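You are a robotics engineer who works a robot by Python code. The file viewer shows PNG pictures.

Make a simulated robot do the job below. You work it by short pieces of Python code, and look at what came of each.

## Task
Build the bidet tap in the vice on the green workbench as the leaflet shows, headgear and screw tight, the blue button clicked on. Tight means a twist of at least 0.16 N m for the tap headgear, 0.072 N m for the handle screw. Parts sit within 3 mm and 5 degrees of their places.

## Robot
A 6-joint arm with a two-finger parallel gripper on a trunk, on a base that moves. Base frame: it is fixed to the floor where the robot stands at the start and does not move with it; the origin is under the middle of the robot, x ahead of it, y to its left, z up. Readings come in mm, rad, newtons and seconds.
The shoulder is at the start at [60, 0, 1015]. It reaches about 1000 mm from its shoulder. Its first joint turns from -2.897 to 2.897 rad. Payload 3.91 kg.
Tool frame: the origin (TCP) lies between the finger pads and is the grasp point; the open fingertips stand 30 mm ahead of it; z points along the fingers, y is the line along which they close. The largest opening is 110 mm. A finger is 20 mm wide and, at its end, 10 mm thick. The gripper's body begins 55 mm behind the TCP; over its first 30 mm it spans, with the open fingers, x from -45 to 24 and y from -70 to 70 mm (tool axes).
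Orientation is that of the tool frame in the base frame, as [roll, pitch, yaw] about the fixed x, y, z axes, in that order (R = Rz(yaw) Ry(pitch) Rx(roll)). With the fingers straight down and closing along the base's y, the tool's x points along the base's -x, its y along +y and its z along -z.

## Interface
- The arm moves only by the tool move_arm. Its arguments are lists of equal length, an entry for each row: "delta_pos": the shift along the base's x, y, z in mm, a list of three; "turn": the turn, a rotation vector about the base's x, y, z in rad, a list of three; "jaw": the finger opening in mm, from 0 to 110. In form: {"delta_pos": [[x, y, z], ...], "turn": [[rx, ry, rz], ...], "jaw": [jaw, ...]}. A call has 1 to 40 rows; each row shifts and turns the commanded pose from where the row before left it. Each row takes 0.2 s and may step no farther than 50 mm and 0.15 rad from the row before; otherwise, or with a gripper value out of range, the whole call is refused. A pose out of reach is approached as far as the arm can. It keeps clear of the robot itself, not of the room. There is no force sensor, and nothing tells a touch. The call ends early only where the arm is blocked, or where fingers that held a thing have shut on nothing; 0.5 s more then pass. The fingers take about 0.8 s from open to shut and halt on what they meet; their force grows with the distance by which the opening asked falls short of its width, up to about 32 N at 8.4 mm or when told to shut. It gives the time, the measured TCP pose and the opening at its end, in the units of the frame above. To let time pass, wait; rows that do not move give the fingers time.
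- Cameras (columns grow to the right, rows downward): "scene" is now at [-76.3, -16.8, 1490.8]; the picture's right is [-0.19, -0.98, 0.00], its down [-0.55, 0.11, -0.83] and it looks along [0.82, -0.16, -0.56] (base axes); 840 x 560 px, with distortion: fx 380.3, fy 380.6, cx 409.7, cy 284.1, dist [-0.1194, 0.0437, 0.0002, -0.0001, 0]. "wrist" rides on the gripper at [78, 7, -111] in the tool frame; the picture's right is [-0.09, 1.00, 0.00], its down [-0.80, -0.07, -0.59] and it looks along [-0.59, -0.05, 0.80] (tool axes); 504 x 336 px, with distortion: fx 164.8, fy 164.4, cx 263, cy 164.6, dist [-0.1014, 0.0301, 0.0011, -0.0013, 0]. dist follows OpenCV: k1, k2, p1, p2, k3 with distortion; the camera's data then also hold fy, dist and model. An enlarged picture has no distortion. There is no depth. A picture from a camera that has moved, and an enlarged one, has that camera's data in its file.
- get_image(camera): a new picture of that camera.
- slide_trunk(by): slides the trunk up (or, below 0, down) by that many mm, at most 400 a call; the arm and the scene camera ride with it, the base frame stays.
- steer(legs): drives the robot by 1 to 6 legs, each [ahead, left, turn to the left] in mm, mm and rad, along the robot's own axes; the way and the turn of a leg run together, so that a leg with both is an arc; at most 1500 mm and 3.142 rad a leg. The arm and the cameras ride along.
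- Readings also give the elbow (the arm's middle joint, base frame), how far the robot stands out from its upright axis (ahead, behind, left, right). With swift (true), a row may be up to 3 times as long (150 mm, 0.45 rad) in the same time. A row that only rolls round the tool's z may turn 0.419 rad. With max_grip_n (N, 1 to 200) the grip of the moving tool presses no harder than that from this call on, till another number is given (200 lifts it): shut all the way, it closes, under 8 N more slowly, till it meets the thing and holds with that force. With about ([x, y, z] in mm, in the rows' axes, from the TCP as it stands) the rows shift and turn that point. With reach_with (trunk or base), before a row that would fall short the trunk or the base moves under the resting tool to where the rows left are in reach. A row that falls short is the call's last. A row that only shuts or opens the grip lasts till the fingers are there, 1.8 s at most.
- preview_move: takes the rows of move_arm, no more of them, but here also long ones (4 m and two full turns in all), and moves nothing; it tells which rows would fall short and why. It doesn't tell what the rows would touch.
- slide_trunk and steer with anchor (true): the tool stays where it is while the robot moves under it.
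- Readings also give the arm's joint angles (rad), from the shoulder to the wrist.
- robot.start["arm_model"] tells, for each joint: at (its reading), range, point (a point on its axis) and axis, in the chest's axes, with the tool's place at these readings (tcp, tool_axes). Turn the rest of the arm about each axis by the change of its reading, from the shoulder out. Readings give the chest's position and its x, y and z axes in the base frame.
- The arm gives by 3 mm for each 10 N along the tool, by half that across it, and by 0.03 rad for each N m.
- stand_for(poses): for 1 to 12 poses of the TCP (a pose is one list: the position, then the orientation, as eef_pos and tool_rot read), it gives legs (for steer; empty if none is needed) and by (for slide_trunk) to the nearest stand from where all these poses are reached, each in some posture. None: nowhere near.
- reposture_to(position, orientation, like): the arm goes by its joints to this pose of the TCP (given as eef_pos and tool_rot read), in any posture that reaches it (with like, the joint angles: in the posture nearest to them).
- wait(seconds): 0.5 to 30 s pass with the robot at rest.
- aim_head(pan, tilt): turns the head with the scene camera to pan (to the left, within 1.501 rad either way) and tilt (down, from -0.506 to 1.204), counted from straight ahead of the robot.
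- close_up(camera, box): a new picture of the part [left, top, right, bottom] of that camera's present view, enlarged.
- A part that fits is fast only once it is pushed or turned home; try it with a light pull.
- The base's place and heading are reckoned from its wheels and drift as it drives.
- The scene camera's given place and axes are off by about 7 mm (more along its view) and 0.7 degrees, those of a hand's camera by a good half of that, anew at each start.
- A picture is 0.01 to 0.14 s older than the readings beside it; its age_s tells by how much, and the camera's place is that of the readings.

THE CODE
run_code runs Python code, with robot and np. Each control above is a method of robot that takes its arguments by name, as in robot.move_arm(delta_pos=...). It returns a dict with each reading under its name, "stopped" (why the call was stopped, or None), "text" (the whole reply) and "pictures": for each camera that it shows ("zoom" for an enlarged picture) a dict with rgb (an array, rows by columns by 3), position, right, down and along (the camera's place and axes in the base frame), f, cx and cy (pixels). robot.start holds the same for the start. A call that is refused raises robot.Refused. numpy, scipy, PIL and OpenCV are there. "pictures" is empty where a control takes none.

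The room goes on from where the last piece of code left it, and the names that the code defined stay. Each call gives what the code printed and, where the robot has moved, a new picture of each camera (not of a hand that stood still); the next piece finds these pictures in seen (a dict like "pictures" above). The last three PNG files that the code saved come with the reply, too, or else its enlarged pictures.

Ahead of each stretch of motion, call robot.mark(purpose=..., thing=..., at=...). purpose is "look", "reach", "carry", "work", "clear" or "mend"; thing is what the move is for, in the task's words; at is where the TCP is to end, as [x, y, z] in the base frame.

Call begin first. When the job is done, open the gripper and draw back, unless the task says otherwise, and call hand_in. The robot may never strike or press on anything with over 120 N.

Request:
begin()

```text
The code runs in /workdir/runs/start0.
time_s: 0.0
eef_pos: [288.9, 387.0, 1147.3]
tool_rot: [-3.14, 0.0, 3.141]
finger_gap: 110.2
joint angles: [-1.182, 0.325, 0.0, 1.344, 0.0, 1.473, 1.182]
elbow: [97.2, 83.9, 1437.0]
trunk travel left (down, up): [-430.0, 110.0]
robot x, y, heading: [-1.3, -1.2, 0.002]
stands out: [335.0, 280.0, 456.0, 280.0]
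chest position: [1.4, 1.3, 1014.8]
chest axes: [[1.0, 0.0, -0.0001], [0.0, 1.0, -0.0011], [0.0001, 0.0011, 1.0]]
head pan, tilt: [-0.195, 0.59]
at 0 s; pictures: scene, wrist
```

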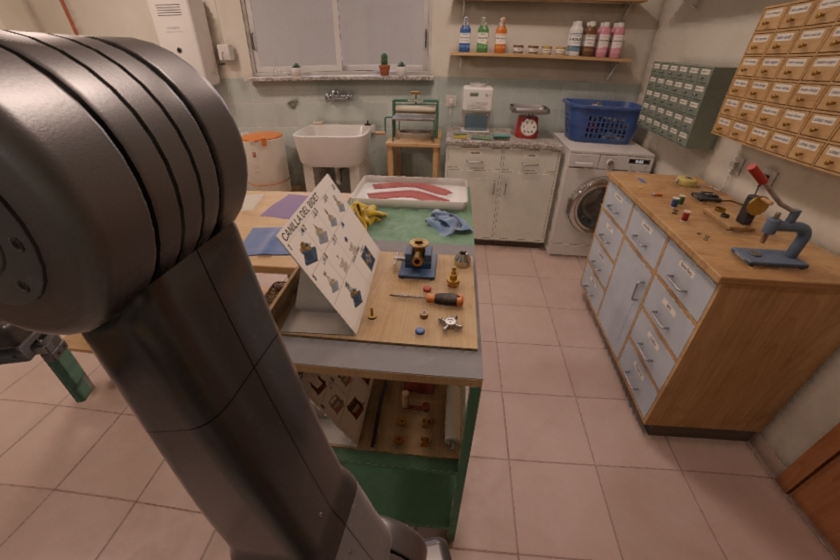

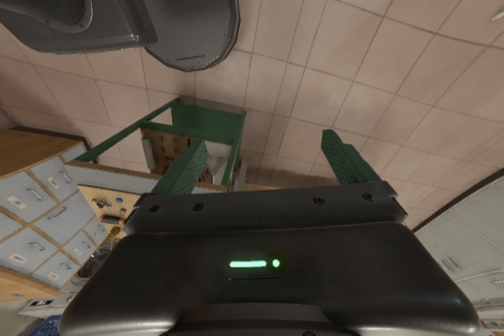

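```python
print(robot.start.keys())
print(robot.start['text'])
print(robot.start['arm_model'])
r=robot.close_up(camera='scene',box=[270,165,400,340])
r=robot.close_up(camera='scene',box=[360,230,490,345])
```

```text
dict_keys(['stopped', 'text', 'time_s', 'eef_pos', 'tool_rot', 'finger_gap', 'joint angles', 'elbow', 'trunk travel left (down, up)', 'robot x, y, heading', 'stands out', 'chest position', 'chest axes', 'head pan, tilt', 'pictures', 'arm_model'])
time_s: 0.0
eef_pos: [288.9, 387.0, 1147.3]
tool_rot: [-3.14, 0.0, 3.141]
finger_gap: 110.2
joint angles: [-1.182, 0.325, 0.0, 1.344, 0.0, 1.473, 1.182]
elbow: [97.2, 83.9, 1437.0]
trunk travel left (down, up): [-430.0, 110.0]
robot x, y, heading: [-1.3, -1.2, 0.002]
stands out: [335.0, 280.0, 456.0, 280.0]
chest position: [1.4, 1.3, 1014.8]
chest axes: [[1.0, 0.0, -0.0001], [0.0, 1.0, -0.0011], [0.0001, 0.0011, 1.0]]
head pan, tilt: [-0.195, 0.59]
{'at': [-1.18089, 0.32428, 0.0, 1.34408, 0.0, 1.47306, 1.18089], 'range': [[-2.86234, 2.86234], [-1.46608, 2.05949], [0.0, 0.0], [0.03491, 2.6529], [-2.86234, 2.86234], [-2.00713, 2.00713], [-3.00197, 3.00197]], 'point': [[60.0, -0.9, -179.9], [59.9, -1.1, 0.1], [75.6, 36.7, 122.4], [94.0, 81.3, 423.7], [135.7, 182.9, 362.9], [288.6, 383.5, 339.2], [288.6, 383.6, 269.2]], 'axis': [[0.0001, 0.0011, -1.0], [-0.9249, 0.3801, 0.0004], [0.0, 0.0, 0.0], [-0.9249, 0.3801, 0.0004], [0.3783, 0.9206, -0.0964], [-0.9249, 0.3801, 0.0003], [0.0001, 0.0011, -1.0]], 'slides': [False, False, False, False, False, False, False], 'tcp': [288.6, 383.7, 134.2], 'tool_axes': [[-1.0, 0.0, -0.0001], [0.0, 1.0, 0.0011], [0.0001, 0.0011, -1.0]]}
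at 0 s; pictures: 002_zoom.png, 003_zoom.png
```

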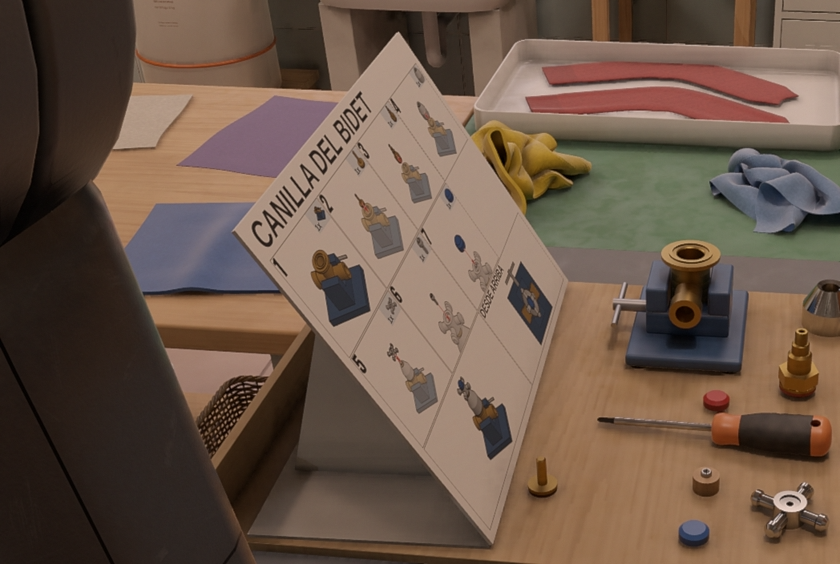

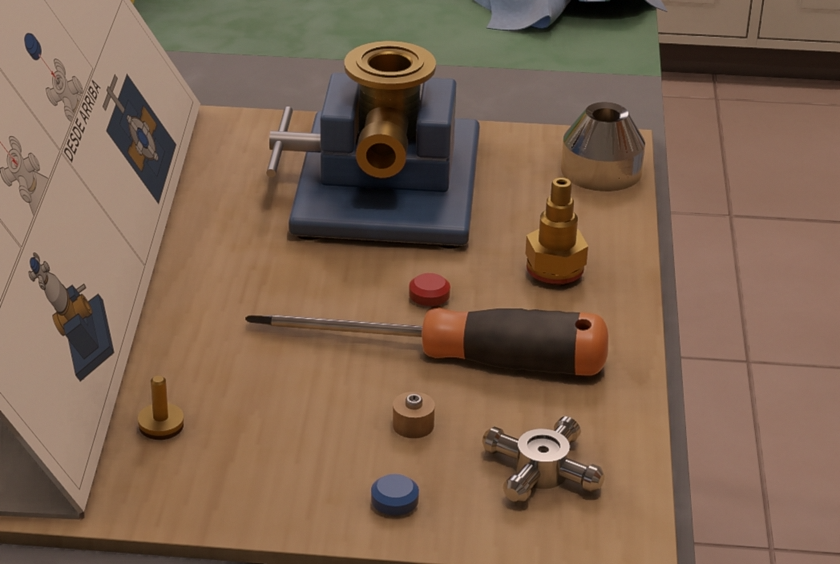

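```python
import cv2, json
from PIL import Image
def info(p): return {k:(np.round(v,4).tolist() if k!='rgb' and not isinstance(v,str) else (v.shape if k=='rgb' else v)) for k,v in p.items()}
print(info(robot.start['pictures']['scene']))
print(info(robot.start['pictures']['wrist']))
def zoom(cam,box):
    return robot.close_up(camera=cam,box=[float(b) for b in box])['pictures']['zoom']
z=zoom('scene',[270,165,400,340]); print(info(z))
def ray(p,u,v):
    if 'dist' in p and p['dist'] is not None:
        K=np.array([[p['f'],0,p['cx']],[0,p.get('fy',p['f']),p['cy']],[0,0,1]],float)
        x,y=cv2.undistortPointsIter(np.array([[[u,v]]],float),K,np.array(p['dist'],float),None,None,(3,100,1e-9))[0,0]
    else:
        x=(u-p['cx'])/p['f']; y=(v-p['cy'])/p.get('fy',p['f'])
    d=np.array(p['right'])*x+np.array(p['down'])*y+np.array(p['along'])
    return np.array(p['position'],float), d/np.linalg.norm(d)
def proj(p,X):
    X=np.atleast_2d(np.array(X,float))-np.array(p['position'])
    c=np.stack([X@np.array(p['right']),X@np.array(p['down']),X@np.array(p['along'])],1)
    K=np.array([[p['f'],0,p['cx']],[0,p.get('fy',p['f']),p['cy']],[0,0,1]],float)
    d=np.array(p['dist'],float) if p.get('dist') is not None else np.zeros(5)
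    return cv2.projectPoints(c,np.zeros(3),np.zeros(3),K,d)[0][:,0]
def onz(p,u,v,z):
    o,d=ray(p,u,v); return o+d*(z-o[2])/d[2]
zl=z
src=np.float32([[233,232],[399,32],[568,281],[493,545]])
dst=np.float32([[0,0],[1400,0],[1400,1300],[0,1300]])
H=cv2.getPerspectiveTransform(src,dst)
Hi=np.linalg.inv(H)
gx,gy=np.meshgrid(np.arange(1400),np.arange(1300))
P=Hi@np.stack([gx.ravel(),gy.ravel(),np.ones(gx.size)]);P/=P[2]
D=np.outer((P[0]-z['cx'])/z['f'],z['right'])+np.outer((P[1]-z['cy'])/z['f'],z['down'])+np.array(z['along'])
out=np.zeros((1300,1400,3),np.float32);W=np.zeros((1300,1400),np.float32)
for cx,cy in [(320,205),(305,245),(350,245),(340,280),(350,305)]:
    q=zoom('scene',[cx-52,cy-35,cx+52,cy+35])
    u=(D@np.array(q['right']))/(D@np.array(q['along']))*q['f']+q['cx'];v=(D@np.array(q['down']))/(D@np.array(q['along']))*q['f']+q['cy']
    u=u.reshape(1300,1400).astype(np.float32);v=v.reshape(1300,1400).astype(np.float32)
    h,w=q['rgb'].shape[:2]
    m=np.clip(np.minimum(np.minimum(u,w-1-u),np.minimum(v,h-1-v)),0,100)
    out+=cv2.remap(q['rgb'],u,v,cv2.INTER_CUBIC)*m[...,None];W+=m
print(info(q))
Image.fromarray(np.clip(out/np.maximum(W,1e-3)[...,None]*1.3,0,255).astype(np.uint8)).save('leaf.png')
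```

```text
{'position': [-76.3, -16.8, 1490.8], 'right': [-0.1941, -0.981, 0.0011], 'down': [-0.5455, 0.107, -0.8312], 'along': [0.8153, -0.1619, -0.5559], 'f': 380.3, 'cx': 409.7, 'cy': 284.1, 'fy': 380.6, 'dist': [-0.1194, 0.0437, 0.0002, -0.0001, 0.0], 'model': 'radial', 'age_s': 0.046, 'rgb': (560, 840, 3)}
{'position': [209.6, 393.5, 1260.0], 'right': [0.087, 0.9962, -0.0007], 'down': [0.8009, -0.0695, 0.5948], 'along': [0.5924, -0.0523, -0.8039], 'f': 164.8, 'cx': 263.0, 'cy': 164.6, 'fy': 164.4, 'dist': [-0.1014, 0.0301, 0.0011, -0.0013, 0.0], 'model': 'radial', 'age_s': 0.045, 'rgb': (336, 504, 3)}
{'position': [-76.3, -16.8, 1490.8], 'right': [-0.1941, -0.981, 0.0011], 'down': [-0.5455, 0.107, -0.8312], 'along': [0.8153, -0.1619, -0.5559], 'f': 1197.9, 'cx': 661.2, 'cy': 385.0, 'age_s': 0.046, 'rgb': (564, 840, 3)}
{'position': [-76.3, -16.8, 1490.8], 'right': [-0.1941, -0.981, 0.0011], 'down': [-0.5455, 0.107, -0.8312], 'along': [0.8153, -0.1619, -0.5559], 'f': 3030.0, 'cx': 901.3, 'cy': 113.6, 'age_s': 0.046, 'rgb': (564, 840, 3)}
at 0 s; pictures: leaf.png
```

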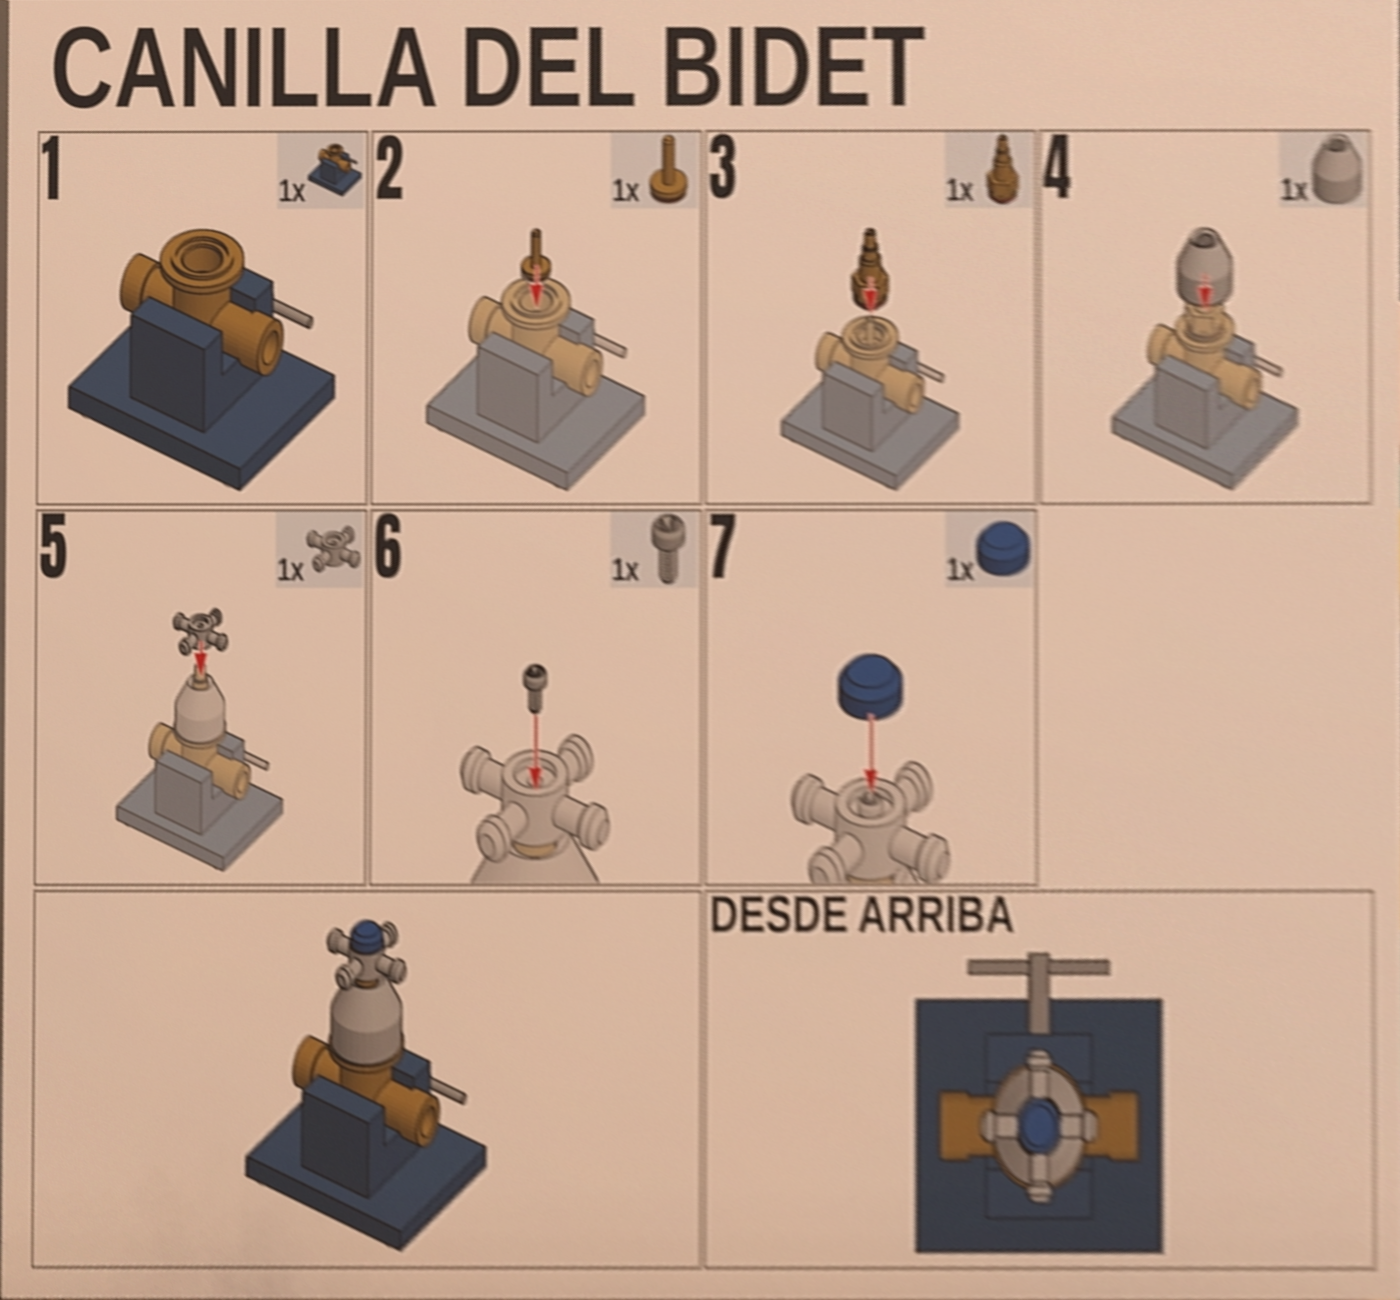

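```python
def zc(cam,u,v,w):
    return zoom(cam,[u-w/2,v-w/3,u+w/2,v+w/3])
def save(p,name): Image.fromarray(p['rgb'] if isinstance(p,dict) else p).save(name)
S0={}
S0['vice']=zc('scene',418,258,72);save(S0['vice'],'a.png')
S0['head']=zc('scene',452,271,66);save(S0['head'],'b.png')
S0['handle']=zc('scene',438,322,60);save(S0['handle'],'c.png')
```

```text
at 0 s; pictures: a.png, b.png, c.png
```

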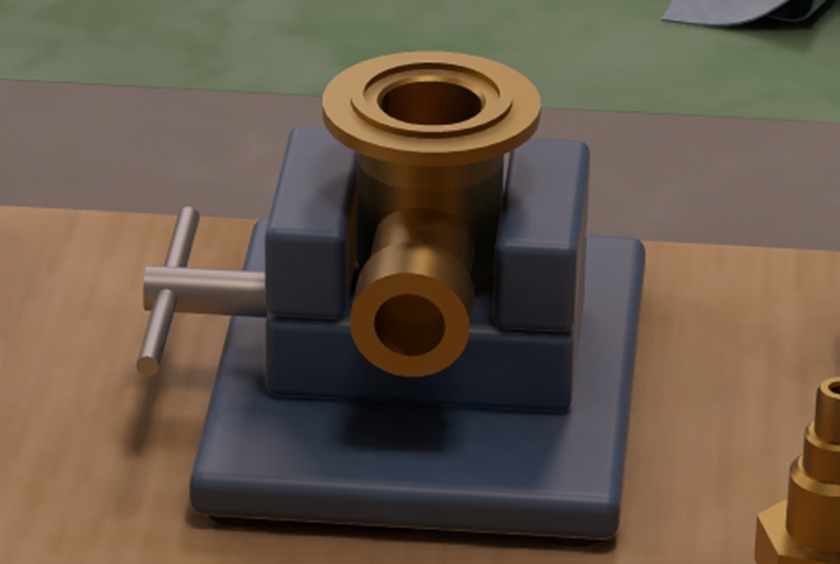

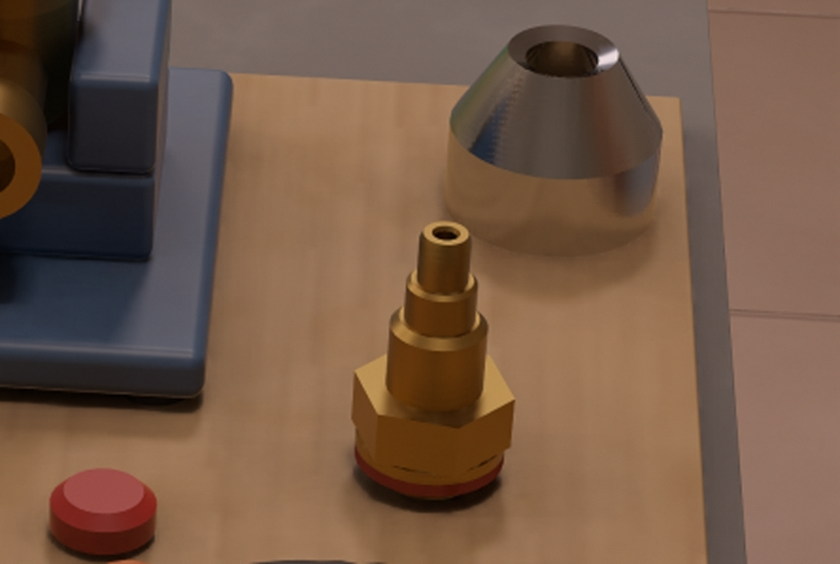

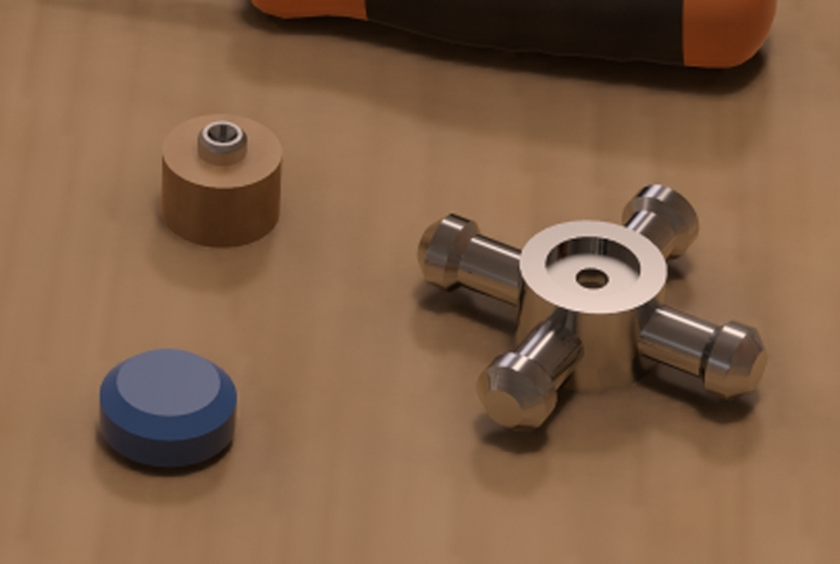

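```python
S0['jump']=zc('scene',382,305,60);save(S0['jump'],'a.png')
S0['sd']=zc('scene',427,298,84);save(S0['sd'],'b.png')
S0['screw']=zc('scene',424,314,24);save(S0['screw'],'c.png')
p=robot.start['pictures']['scene']
for z in (700,750,800,850,900):
    print(z,onz(p,477,350,z).round(),onz(p,474,254,z).round(),onz(p,482,379,z).round())
print(onz(p,452,538,0))
```

```text
700 [ 697. -376.  700.] [1257. -561.  700.] [ 585. -351.  700.]
750 [ 649. -353.  750.] [1173. -527.  750.] [ 544. -330.  750.]
800 [ 600. -330.  800.] [1088. -492.  800.] [ 502. -309.  800.]
850 [ 551. -308.  850.] [1004. -458.  850.] [ 460. -288.  850.]
900 [ 502. -285.  900.] [ 920. -423.  900.] [ 418. -267.  900.]
[ 460.49442791 -280.78634101    0.        ]
at 0 s; pictures: a.png, b.png, c.png
```

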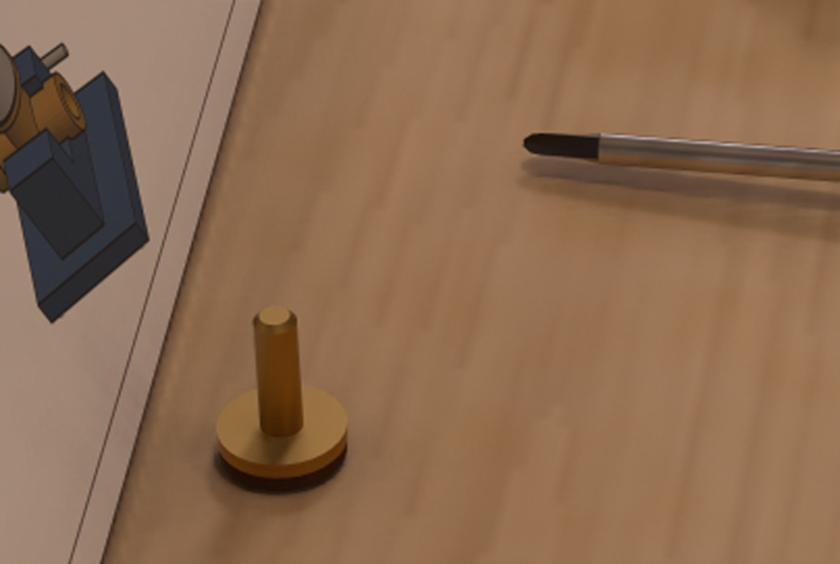

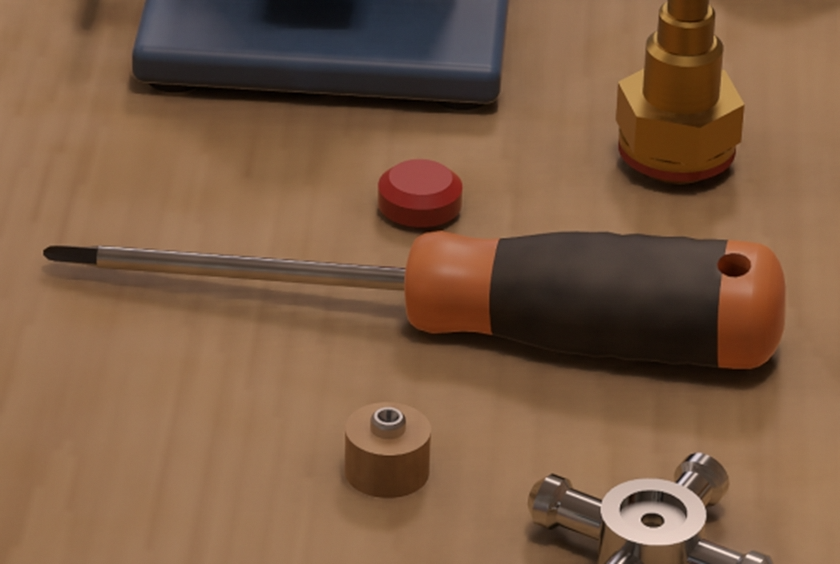

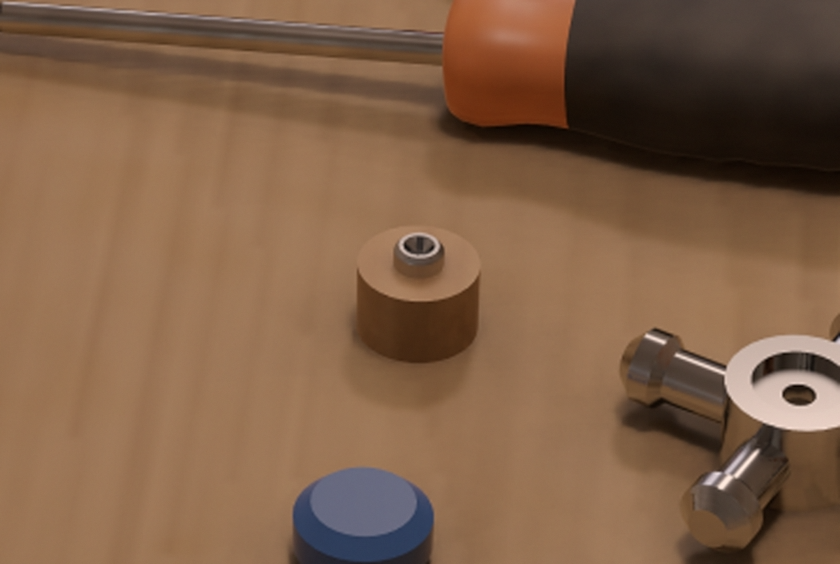

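```python
p=robot.start['pictures']['scene']
zf=zoom('scene',[420,330,780,560]);save(zf,'a.png')
zg=zoom('scene',[440,150,740,350]);save(zg,'b.png')
zw=zoom('wrist',[150,90,390,250]);save(zw,'c.png')
for n,(u,v,z) in dict(cab0=(647,433,0),cab1=(584,298,0),cabtop0=(716,279,900),cabtop1=(609,173,900),leg=(452,538,0),b0=(482,379,850),b1=(474,245,850),vice=(419,243,950),jump=(372,317,862),hg=(453,284,862),cover=(463,263,862),handle=(450,325,862),screw=(424,317,862),blue=(420,332,862),sdtip=(390,294,870),sdend=(463,301,878),lf0=(356,335,862),lf1=(381,251,862)).items():
    X=onz(p,u,v,z);a=-0.32
    print(n,X.round(),'bench frame',np.round([X[0]*np.cos(a)+X[1]*np.sin(a),-X[0]*np.sin(a)+X[1]*np.cos(a)]))
```

```text
cab0 [  687. -1287.     0.] bench frame [ 1057. -1005.]
cab1 [ 1713. -1590.     0.] bench frame [2126. -970.]
cabtop0 [  638. -1114.   900.] bench frame [ 956. -857.]
cabtop1 [ 1634. -1443.   900.] bench frame [2005. -856.]
leg [ 460. -281.    0.] bench frame [ 525. -122.]
b0 [ 460. -288.  850.] bench frame [ 527. -128.]
b1 [1067. -480.  850.] bench frame [1164. -120.]
vice [ 933. -246.  950.] bench frame [963.  60.]
jump [712. -72. 862.] bench frame [699. 156.]
hg [ 822. -327.  862.] bench frame [883. -52.]
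cover [ 934. -394.  862.] bench frame [1010.  -80.]
handle [ 641. -265.  862.] bench frame [692. -50.]
screw [ 686. -207.  862.] bench frame [716.  20.]
blue [ 629. -183.  862.] bench frame [655.  24.]
sdtip [ 796. -133.  870.] bench frame [797. 124.]
sdend [ 713. -322.  878.] bench frame [778. -81.]
lf0 [648. -25. 862.] bench frame [623. 181.]
lf1 [1065. -143.  862.] bench frame [1056.  199.]
at 0 s; pictures: a.png, b.png, c.png
```

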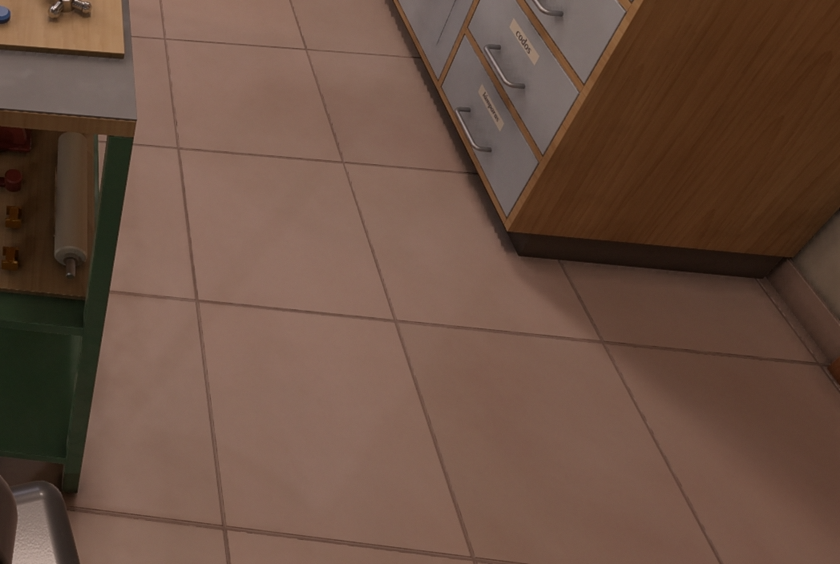

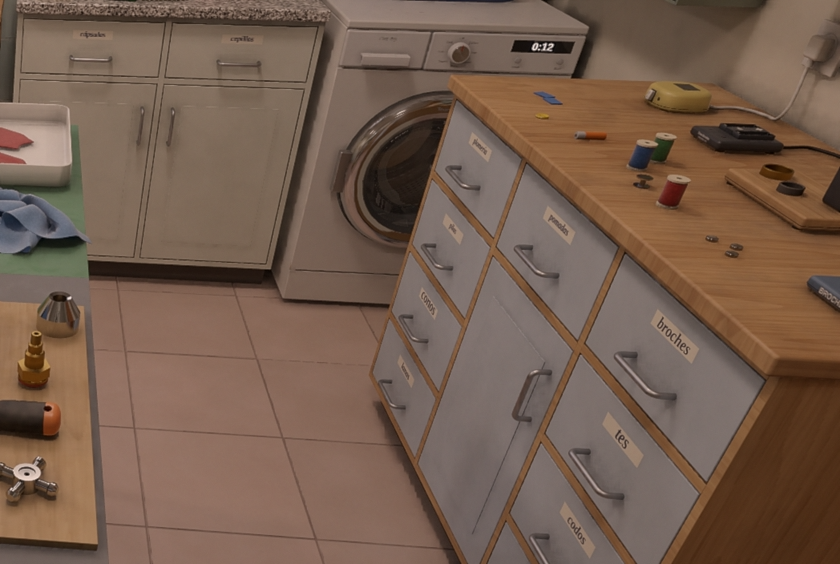

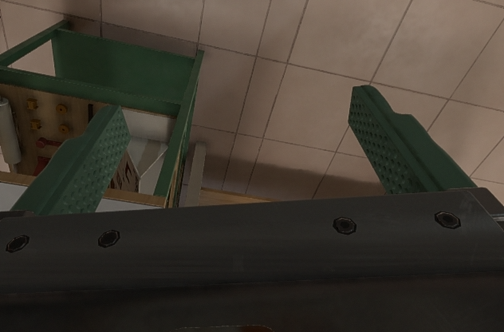

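```python
za=zoom('scene',[0,320,135,410]);save(za,'a.png')
zb=zoom('wrist',[150,130,250,197]);zc_=zoom('wrist',[300,122,400,189])
save(np.hstack([cv2.resize(zb['rgb'],None,fx=1.6,fy=1.6,interpolation=cv2.INTER_CUBIC),cv2.resize(zc_['rgb'],None,fx=1.6,fy=1.6,interpolation=cv2.INTER_CUBIC)]),'b.png')
zd=zoom('wrist',[60,170,180,270]);save(cv2.resize(zd['rgb'],None,fx=2,fy=2,interpolation=cv2.INTER_CUBIC),'c.png')
print(info(zb),info(zd))
```

```text
{'position': [209.6, 393.5, 1260.0], 'right': [0.087, 0.9962, -0.0007], 'down': [0.8009, -0.0695, 0.5948], 'along': [0.5924, -0.0523, -0.8039], 'f': 776.9, 'cx': 561.4, 'cy': 172.0, 'age_s': 0.045, 'rgb': (332, 504, 3)} {'position': [209.6, 393.5, 1260.0], 'right': [0.087, 0.9962, -0.0007], 'down': [0.8009, -0.0695, 0.5948], 'along': [0.5924, -0.0523, -0.8039], 'f': 502.0, 'cx': 717.2, 'cy': -16.8, 'age_s': 0.045, 'rgb': (332, 504, 3)}
at 0 s; pictures: a.png, b.png, c.png
```

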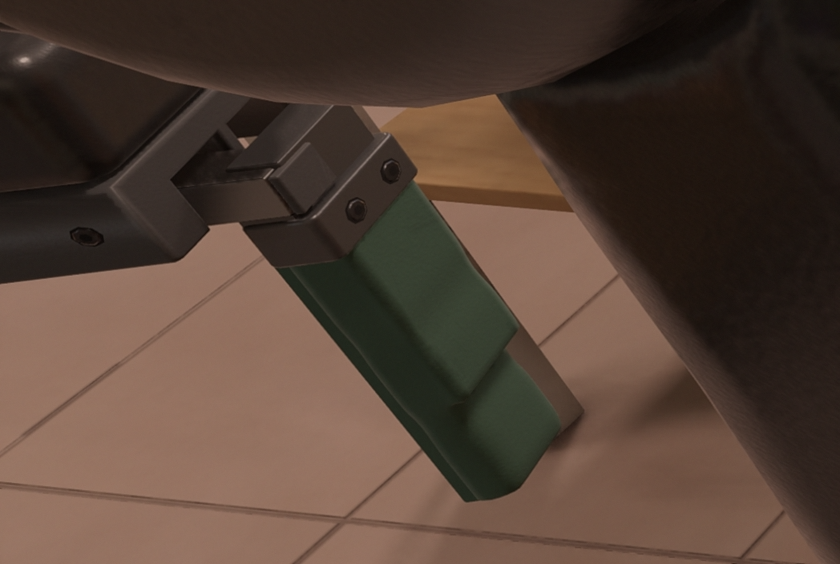

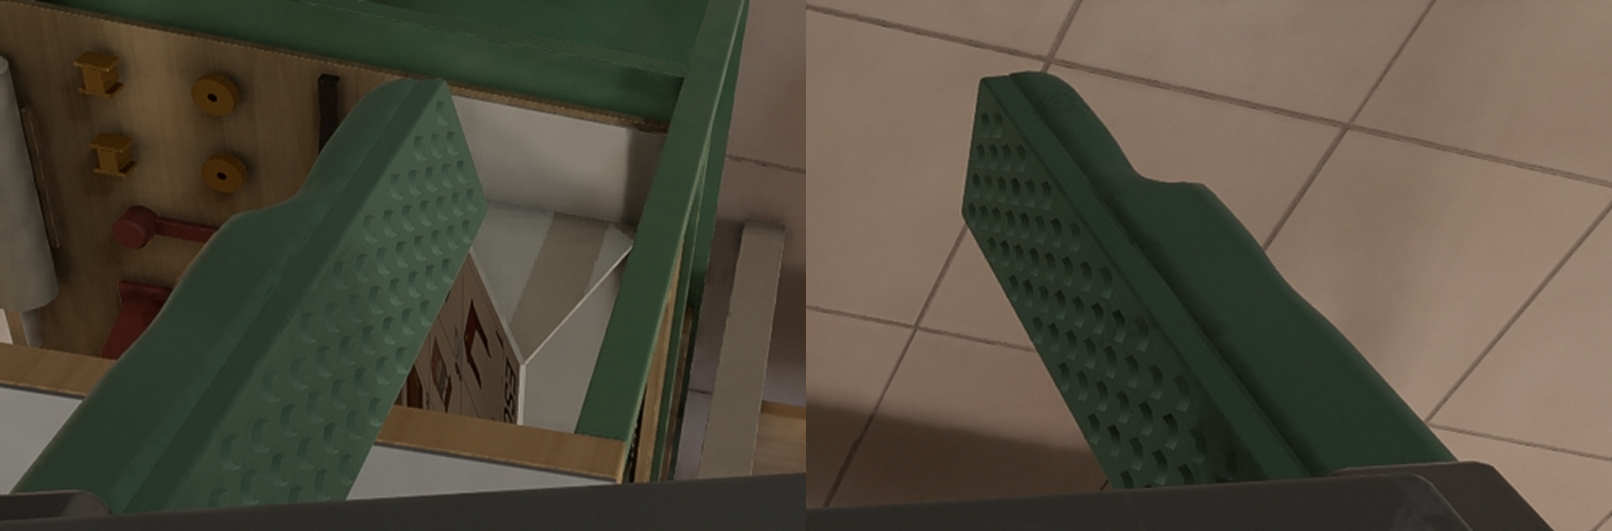

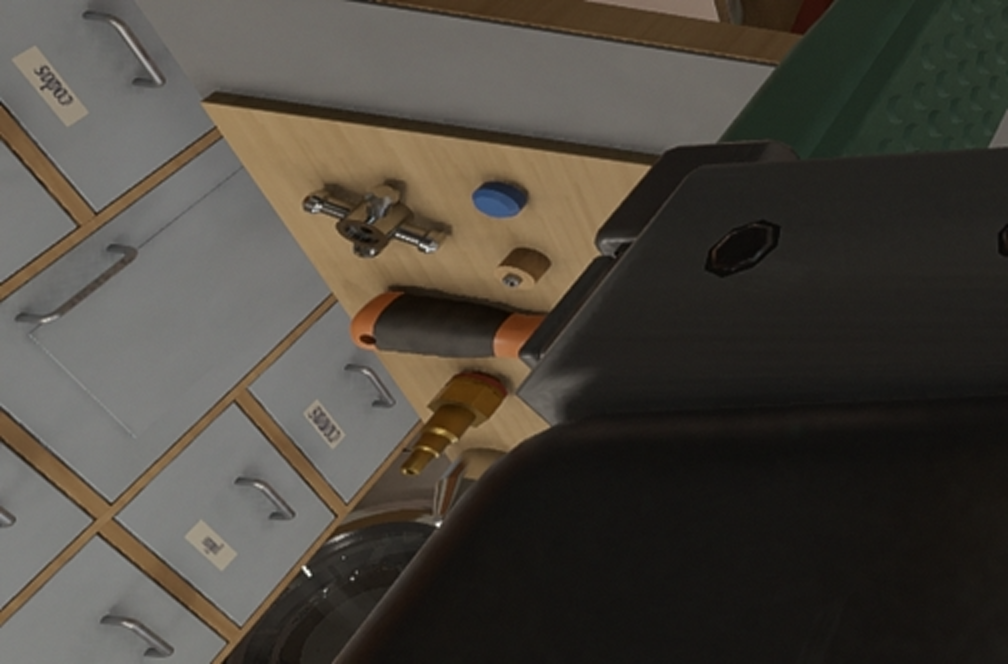

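```python
from scipy.spatial.transform import Rotation as Rot
from scipy.optimize import least_squares
def tri(rays):
    A=np.zeros((3,3));b=np.zeros(3)
    for o,d in rays:
        M=np.eye(3)-np.outer(d,d);A+=M;b+=M@o
    X=np.linalg.solve(A,b)
    return X,[float(np.round(np.linalg.norm(np.cross(X-o,d)),2)) for o,d in rays]
print('screw',tri([ray(S0['handle'],222,133),ray(zd,511/2,281/2)]))
print('blue',tri([ray(S0['handle'],168,382),ray(zd,496/2,202/2)]))
print('hg top',tri([ray(S0['head'],446,233),ray(zd,409/2,470/2)]))
print('handle',tri([ray(S0['handle'],593,265),ray(zd,359/2,233/2)]))
AM=robot.start['arm_model']
def fk(q,full=False):
    T=np.eye(4);pts=[]
    for i in range(7):
        a=np.array(AM['axis'][i]);p=np.array(AM['point'][i])
        pts.append((T@np.r_[p,1])[:3])
        if np.linalg.norm(a)<.5: continue
        R=Rot.from_rotvec(a/np.linalg.norm(a)*(q[i]-AM['at'][i])).as_matrix()
        M=np.eye(4);M[:3,:3]=R;M[:3,3]=p-R@p;T=T@M
    P=(T@np.r_[AM['tcp'],1])[:3];R=T[:3,:3]@Rot.from_matrix(np.array(AM['tool_axes']).T).as_matrix()
    return (P,R,pts) if full else (P,R)
idx=[0,1,3,4,5,6]
lo=np.array([AM['range'][i][0] for i in idx]);hi=np.array([AM['range'][i][1] for i in idx])
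def ik(P,R,q0):
    def f(x):
        q=np.zeros(7);q[idx]=x;p,r=fk(q)
        return np.r_[p-P,200*Rot.from_matrix(r@R.T).as_rotvec()]
    s=least_squares(f,np.clip(np.array(q0)[idx],lo+1e-4,hi-1e-4),bounds=(lo,hi))
    q=np.zeros(7);q[idx]=s.x
    return q,np.linalg.norm(s.fun)
print(fk(np.zeros(7),True))
```

```text
screw (array([ 670.40053034, -202.62763364,  890.3010874 ]), [2.09, 2.09])
blue (array([ 612.29588969, -179.74317756,  881.81298318]), [3.01, 3.01])
hg top (array([ 793.20174629, -317.1829017 ,  936.70491778]), [1.9, 1.9])
handle (array([ 618.54494722, -258.10016768,  892.07096164]), [2.01, 2.01])
(array([ 59.91081915, -67.42661948, 994.99416633]), array([[ 9.99999989e-01,  1.30545566e-04,  7.26548157e-05],
       [-1.30461314e-04,  9.99999321e-01, -1.15841743e-03],
       [-7.28059926e-05,  1.15840793e-03,  9.99999326e-01]]), [array([  60. ,   -0.9, -179.9]), array([59.94898177, -1.02291479,  0.10008969]), array([ 59.90140295,  -1.27860567, 129.06734274]), array([  9.91867363,  -1.57651669, 430.08403334]), array([ 59.84171586,  -1.68704296, 545.26114755]), array([ 59.90104225, -67.15586146, 789.99424765]), array([ 59.88751708, -67.22173139, 859.99428678])])
at 0 s; pictures: none, as the robot has not moved
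```

```python
def Rz(a): return Rot.from_euler('z',a).as_matrix()
def Rdown(psi): # tool x (camera side) points at azimuth psi
    x=np.array([np.cos(psi),np.sin(psi),0]);z=np.array([0,0,-1.]);return np.stack([x,np.cross(z,x),z],1)
def segd(a,b,c,d):
    t=np.linspace(0,1,40)[:,None];A=a+(b-a)*t;C=c+(d-c)*t
    return np.linalg.norm(A[:,None]-C[None],axis=2).min()
def evalst(e1,e2,h,tz,verbose=True):
    Rb=Rz(h);ob=np.array([e1,e2,1015+tz])
    tg=dict(jump=([686,153,915],880),vice=([947,58,1000],960),vtop=([947,58,1075],1040),sd=([947,58,1250],1040),hg=([868,-52,915],880),cover=([993,-79,910],880),handle=([680,-50,910],880),screw=([703,19,918],888))
    s=''
    for n,(P,zt) in tg.items():
        Pr=Rb.T@(np.array(P)-ob);az=np.arctan2(Pr[1],Pr[0]-60)
        q,e=ik(Pr,Rdown(az+np.pi),[-az,.6,0,1.3,0,1.2,0])
        _,_,pts=fk(q,True)
        T=Pr.copy();T[2]=zt-ob[2];pan=np.clip(np.arctan2(T[1],T[0]+165),-1.5,1.5)
        C=np.array([-165+90*np.cos(pan),90*np.sin(pan),476])
        s+=f' {n}:{e:.0f},q4={q[3]:.2f},cl={min(segd(C,T,pts[1],pts[3]),segd(C,T,pts[3],pts[5])):.0f}'
    Rt=np.stack([[0,0,-1.],[-1,0,0],[0,1,0]],1);Rt=Rz(-0.09)@Rt
    Pr=Rb.T@(np.array([767,-72,888])-ob);az=np.pi/2-h
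    q,e=ik(Pr,Rb.T@Rt,[-az,.8,0,2.2,0,-1.4,0])
    print((e1,e2,h,tz),s,'\n    pick sd',round(e),q.round(2))
for st in [(620,-520,.32,0),(620,-520,.32,-150),(620,-560,.32,0),(620,-520,0,0),(620,-520,0,-150),(680,-600,1.57,0),(680,-600,1.57,-150),(700,-580,2.1,0),(720,-560,2.4,0),(720,-560,2.4,-150)]:
    evalst(*st)
```

```text
(620, -520, 0.32, 0)  jump:0,q4=0.94,cl=83 vice:0,q4=1.00,cl=61 vtop:0,q4=0.88,cl=60 sd:0,q4=0.36,cl=58 hg:0,q4=1.55,cl=70 cover:0,q4=1.43,cl=47 handle:0,q4=1.67,cl=96 screw:0,q4=1.44,cl=92 
    pick sd 0 [-1.22  1.2   0.    2.23  0.06 -1.86  0.02]
(620, -520, 0.32, -150)  jump:0,q4=0.74,cl=84 vice:0,q4=0.71,cl=58 vtop:0,q4=0.47,cl=50 sd:62,q4=0.18,cl=54 hg:0,q4=1.38,cl=80 cover:0,q4=1.26,cl=52 handle:0,q4=1.50,cl=118 screw:0,q4=1.27,cl=104 
    pick sd 0 [-1.22  0.59  0.    2.32  0.06 -1.34 -0.02]
(620, -560, 0.32, 0)  jump:0,q4=0.74,cl=77 vice:0,q4=0.84,cl=59 vtop:0,q4=0.71,cl=57 sd:11,q4=0.21,cl=54 hg:0,q4=1.43,cl=70 cover:0,q4=1.32,cl=49 handle:0,q4=1.55,cl=95 screw:0,q4=1.31,cl=89 
    pick sd 0 [-1.23  1.15  0.    2.13  0.07 -1.71  0.01]
(620, -520, 0, 0)  jump:0,q4=0.85,cl=88 vice:0,q4=0.93,cl=82 vtop:0,q4=0.81,cl=82 sd:4,q4=0.29,cl=79 hg:0,q4=1.50,cl=92 cover:0,q4=1.38,cl=75 handle:0,q4=1.61,cl=106 screw:0,q4=1.38,cl=102 
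    pick sd 0 [-1.56  1.17  0.    2.19  0.08 -1.79  0.02]
(620, -520, 0, -150)  jump:0,q4=0.65,cl=86 vice:0,q4=0.63,cl=78 vtop:0,q4=0.37,cl=65 sd:67,q4=0.12,cl=76 hg:0,q4=1.33,cl=106 cover:0,q4=1.21,cl=83 handle:0,q4=1.44,cl=118 screw:0,q4=1.21,cl=115 
    pick sd 0 [-1.56  0.6   0.    2.27  0.08 -1.29 -0.02]
(680, -600, 1.57, 0)  jump:0,q4=0.76,cl=26 vice:0,q4=0.85,cl=67 vtop:0,q4=0.73,cl=67 sd:9,q4=0.22,cl=68 hg:0,q4=1.44,cl=59 cover:0,q4=1.33,cl=84 handle:0,q4=1.55,cl=18 screw:0,q4=1.31,cl=24 
    pick sd 0 [ 0.01  1.15  0.    2.14  0.08 -1.72  0.01]
(680, -600, 1.57, -150)  jump:0,q4=0.54,cl=28 vice:0,q4=0.54,cl=67 vtop:0,q4=0.24,cl=64 sd:73,q4=0.06,cl=71 hg:0,q4=1.27,cl=59 cover:0,q4=1.16,cl=84 handle:0,q4=1.38,cl=17 screw:0,q4=1.14,cl=25 
    pick sd 0 [ 0.01  0.61  0.    2.22  0.09 -1.25 -0.03]
(700, -580, 2.1, 0)  jump:0,q4=0.82,cl=81 vice:0,q4=0.89,cl=118 vtop:0,q4=0.76,cl=118 sd:7,q4=0.25,cl=117 hg:0,q4=1.47,cl=114 cover:0,q4=1.34,cl=132 handle:0,q4=1.59,cl=77 screw:0,q4=1.36,cl=83 
    pick sd 0 [ 0.58  1.16  0.    2.17  0.04 -1.76  0.01]
(720, -560, 2.4, 0)  jump:0,q4=0.86,cl=107 vice:0,q4=0.93,cl=139 vtop:0,q4=0.81,cl=137 sd:3,q4=0.29,cl=138 hg:0,q4=1.50,cl=136 cover:0,q4=1.38,cl=149 handle:0,q4=1.62,cl=105 screw:0,q4=1.39,cl=111 
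    pick sd 0 [ 0.86  1.17  0.    2.19  0.06 -1.8   0.01]
(720, -560, 2.4, -150)  jump:0,q4=0.66,cl=107 vice:0,q4=0.64,cl=128 vtop:0,q4=0.38,cl=112 sd:67,q4=0.12,cl=134 hg:0,q4=1.33,cl=143 cover:0,q4=1.21,cl=143 handle:0,q4=1.45,cl=109 screw:0,q4=1.21,cl=113 
    pick sd 0 [ 0.86  0.59  0.    2.27  0.06 -1.3  -0.02]
at 0 s; pictures: none, as the robot has not moved
```

```python
def RR(rpy): return Rot.from_euler('xyz',rpy).as_matrix()
def rpy(R): return Rot.from_matrix(R).as_euler('xyz')
def prev(poses,P0,R0):
    dp=[];tr=[]
    for P,R in poses:
        dp.append((np.array(P)-P0).tolist());tr.append(Rot.from_matrix(R@R0.T).as_rotvec().tolist());P0=np.array(P,float);R0=R
    return robot.preview_move(delta_pos=dp,turn=tr,jaw=[50]*len(dp))
P0=np.array(robot.start['eef_pos']);R0=RR(robot.start['tool_rot'])
o=np.array([660,-520,0.])
Rt=Rz(-0.09)@np.stack([[0,0,-1.],[-1,0,0],[0,1,0]],1)
print(np.linalg.det(Rt))
r=prev([(np.array([686,153,915])-o,Rdown(-np.pi/2)),(np.array([947,58,1050])-o,Rdown(-np.pi/2)),(np.array([947,58,1260])-o,Rdown(-np.pi/2))],P0,R0);print(r['text'])
r=prev([(np.array([767,-72,1050])-o,Rdown(-np.pi/2)),(np.array([767,-72,980])-o,Rt),(np.array([767,-72,888])-o,Rt)],P0,R0);print(r)
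```

```text
1.0
every row is in reach
{'stopped': None, 'text': "would fall short: row 2, 3 (row 2: the arm can't take that pose from this posture; short by 39.0 mm and 0.873 rad; another posture of the arm reaches the last pose; with reach_with the robot looks for a place from which the rows are in reach)", 'would fall short': "row 2, 3 (row 2: the arm can't take that pose from this posture; short by 39.0 mm and 0.873 rad; another posture of the arm reaches the last pose; with reach_with the robot looks for a place from which the rows are in reach)", 'pictures': {}}
at 0 s; pictures: scene, wrist
```

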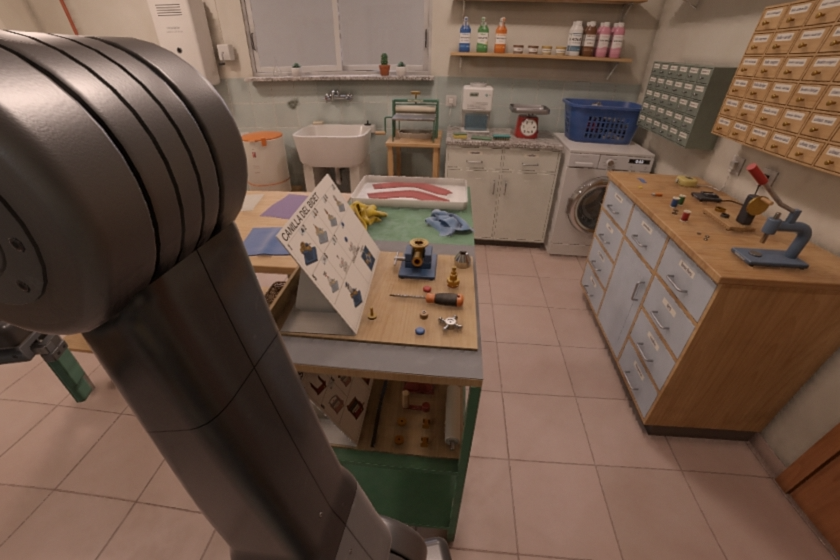

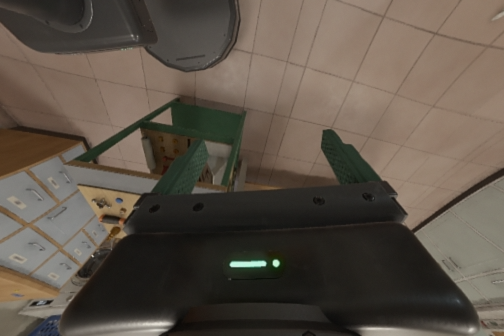

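```python
ch=np.array([0,0,1015.])
for o in ([660,-520,0.],[660,-560,0.]):
  o=np.array(o)
  qa,e=ik(np.array([767,-72,1050])-o-ch,Rdown(-np.pi/2),[-1.6,.6,0,1.3,0,1.2,0])
  qb,e2=ik(np.array([767,-72,980])-o-ch,Rt,[-1.6,.8,0,2.2,0,-1.4,0])
  qc,e3=ik(np.array([767,-72,888])-o-ch,Rt,qb)
  print(qa.round(2),qb.round(2),qc.round(2),e,e2,e3)
  ps=[(fk(qa+(qb-qa)*t)[0]+ch,fk(qa+(qb-qa)*t)[1]) for t in np.linspace(0,1,25)]+[(np.array([767,-72,888])-o,Rt)]
  print(prev(ps,P0,R0)['text'])
```

```text
[-1.61  0.42  0.    1.52  0.    1.21  0.04] [-1.71  0.83  0.    2.26  0.23 -1.51 -0.01] [-1.71  1.18  0.    2.18  0.24 -1.78  0.05] 1.7194210774605429e-13 3.2069449141316447e-13 3.1711220854853965e-13
every row is in reach
[-1.61  0.5   0.    1.4   0.    1.25  0.04] [-1.69  0.82  0.    2.15  0.22 -1.4  -0.04] [-1.7   1.13  0.    2.08  0.21 -1.64  0.02] 9.04870814846908e-14 2.7191488393140922e-12 2.506059751069567e-13
every row is in reach
at 0 s; pictures: scene, wrist
```

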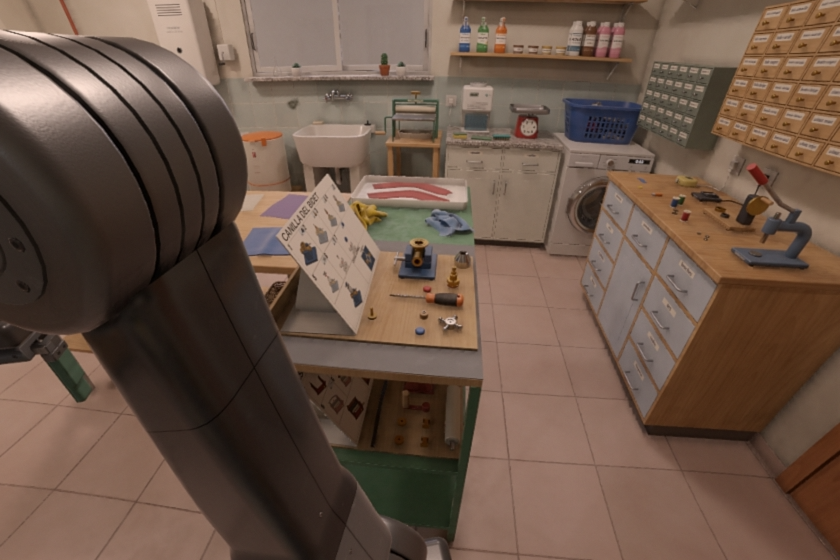

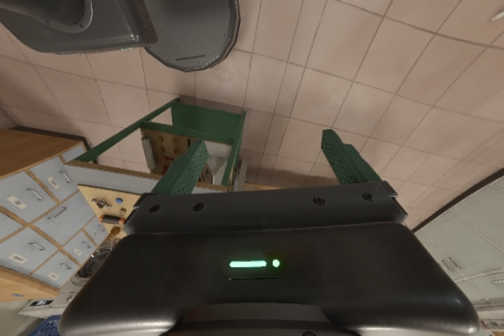

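```python
S0['sd2']=zc('scene',445,299,60);S0['sd3']=zc('scene',410,297,60);S0['all']=zoom('scene',[340,230,520,350])
Bb=Rz(-0.32)
robot.mark(purpose='reach',thing='the tap parts on the green workbench',at=(Bb@np.array([660+289,-530+387,1147])).round().tolist())
r=robot.steer(legs=[[219,-534,-0.32],[360,-40,0]]);print(r['text'])
r=robot.aim_head(pan=1.12,tilt=0.75);print(r['text'])
```

```text
time_s: 5.5
eef_pos: [872.8, -451.8, 1145.7]
tool_rot: [-3.14, 0.001, 2.818]
finger_gap: 110.2
joint angles: [-1.182, 0.325, 0.0, 1.344, 0.0, 1.473, 1.182]
elbow: [590.0, -675.2, 1437.3]
trunk travel left (down, up): [-430.0, 110.0]
robot x, y, heading: [476.2, -722.7, -0.323]
stands out: [336.0, 280.0, 457.0, 280.0]
chest position: [476.3, -724.5, 1015.6]
chest axes: [[0.9481, -0.318, -0.0002], [0.318, 0.9481, -0.0011], [0.0005, 0.001, 1.0]]
head pan, tilt: [-0.195, 0.59]
time_s: 7.4
eef_pos: [872.7, -451.7, 1145.7]
tool_rot: [-3.14, 0.001, 2.818]
finger_gap: 110.2
joint angles: [-1.182, 0.325, 0.0, 1.344, 0.0, 1.473, 1.182]
elbow: [592.7, -676.0, 1437.9]
trunk travel left (down, up): [-430.0, 110.0]
robot x, y, heading: [476.3, -722.7, -0.323]
stands out: [335.0, 280.0, 457.0, 280.0]
chest position: [476.3, -724.4, 1015.6]
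chest axes: [[0.9481, -0.318, 0.0], [0.318, 0.9481, -0.0012], [0.0004, 0.0011, 1.0]]
head pan, tilt: [1.121, 0.75]
at 7 s; pictures: scene, wrist, 029_zoom.png, 030_zoom.png, 031_zoom.png
```

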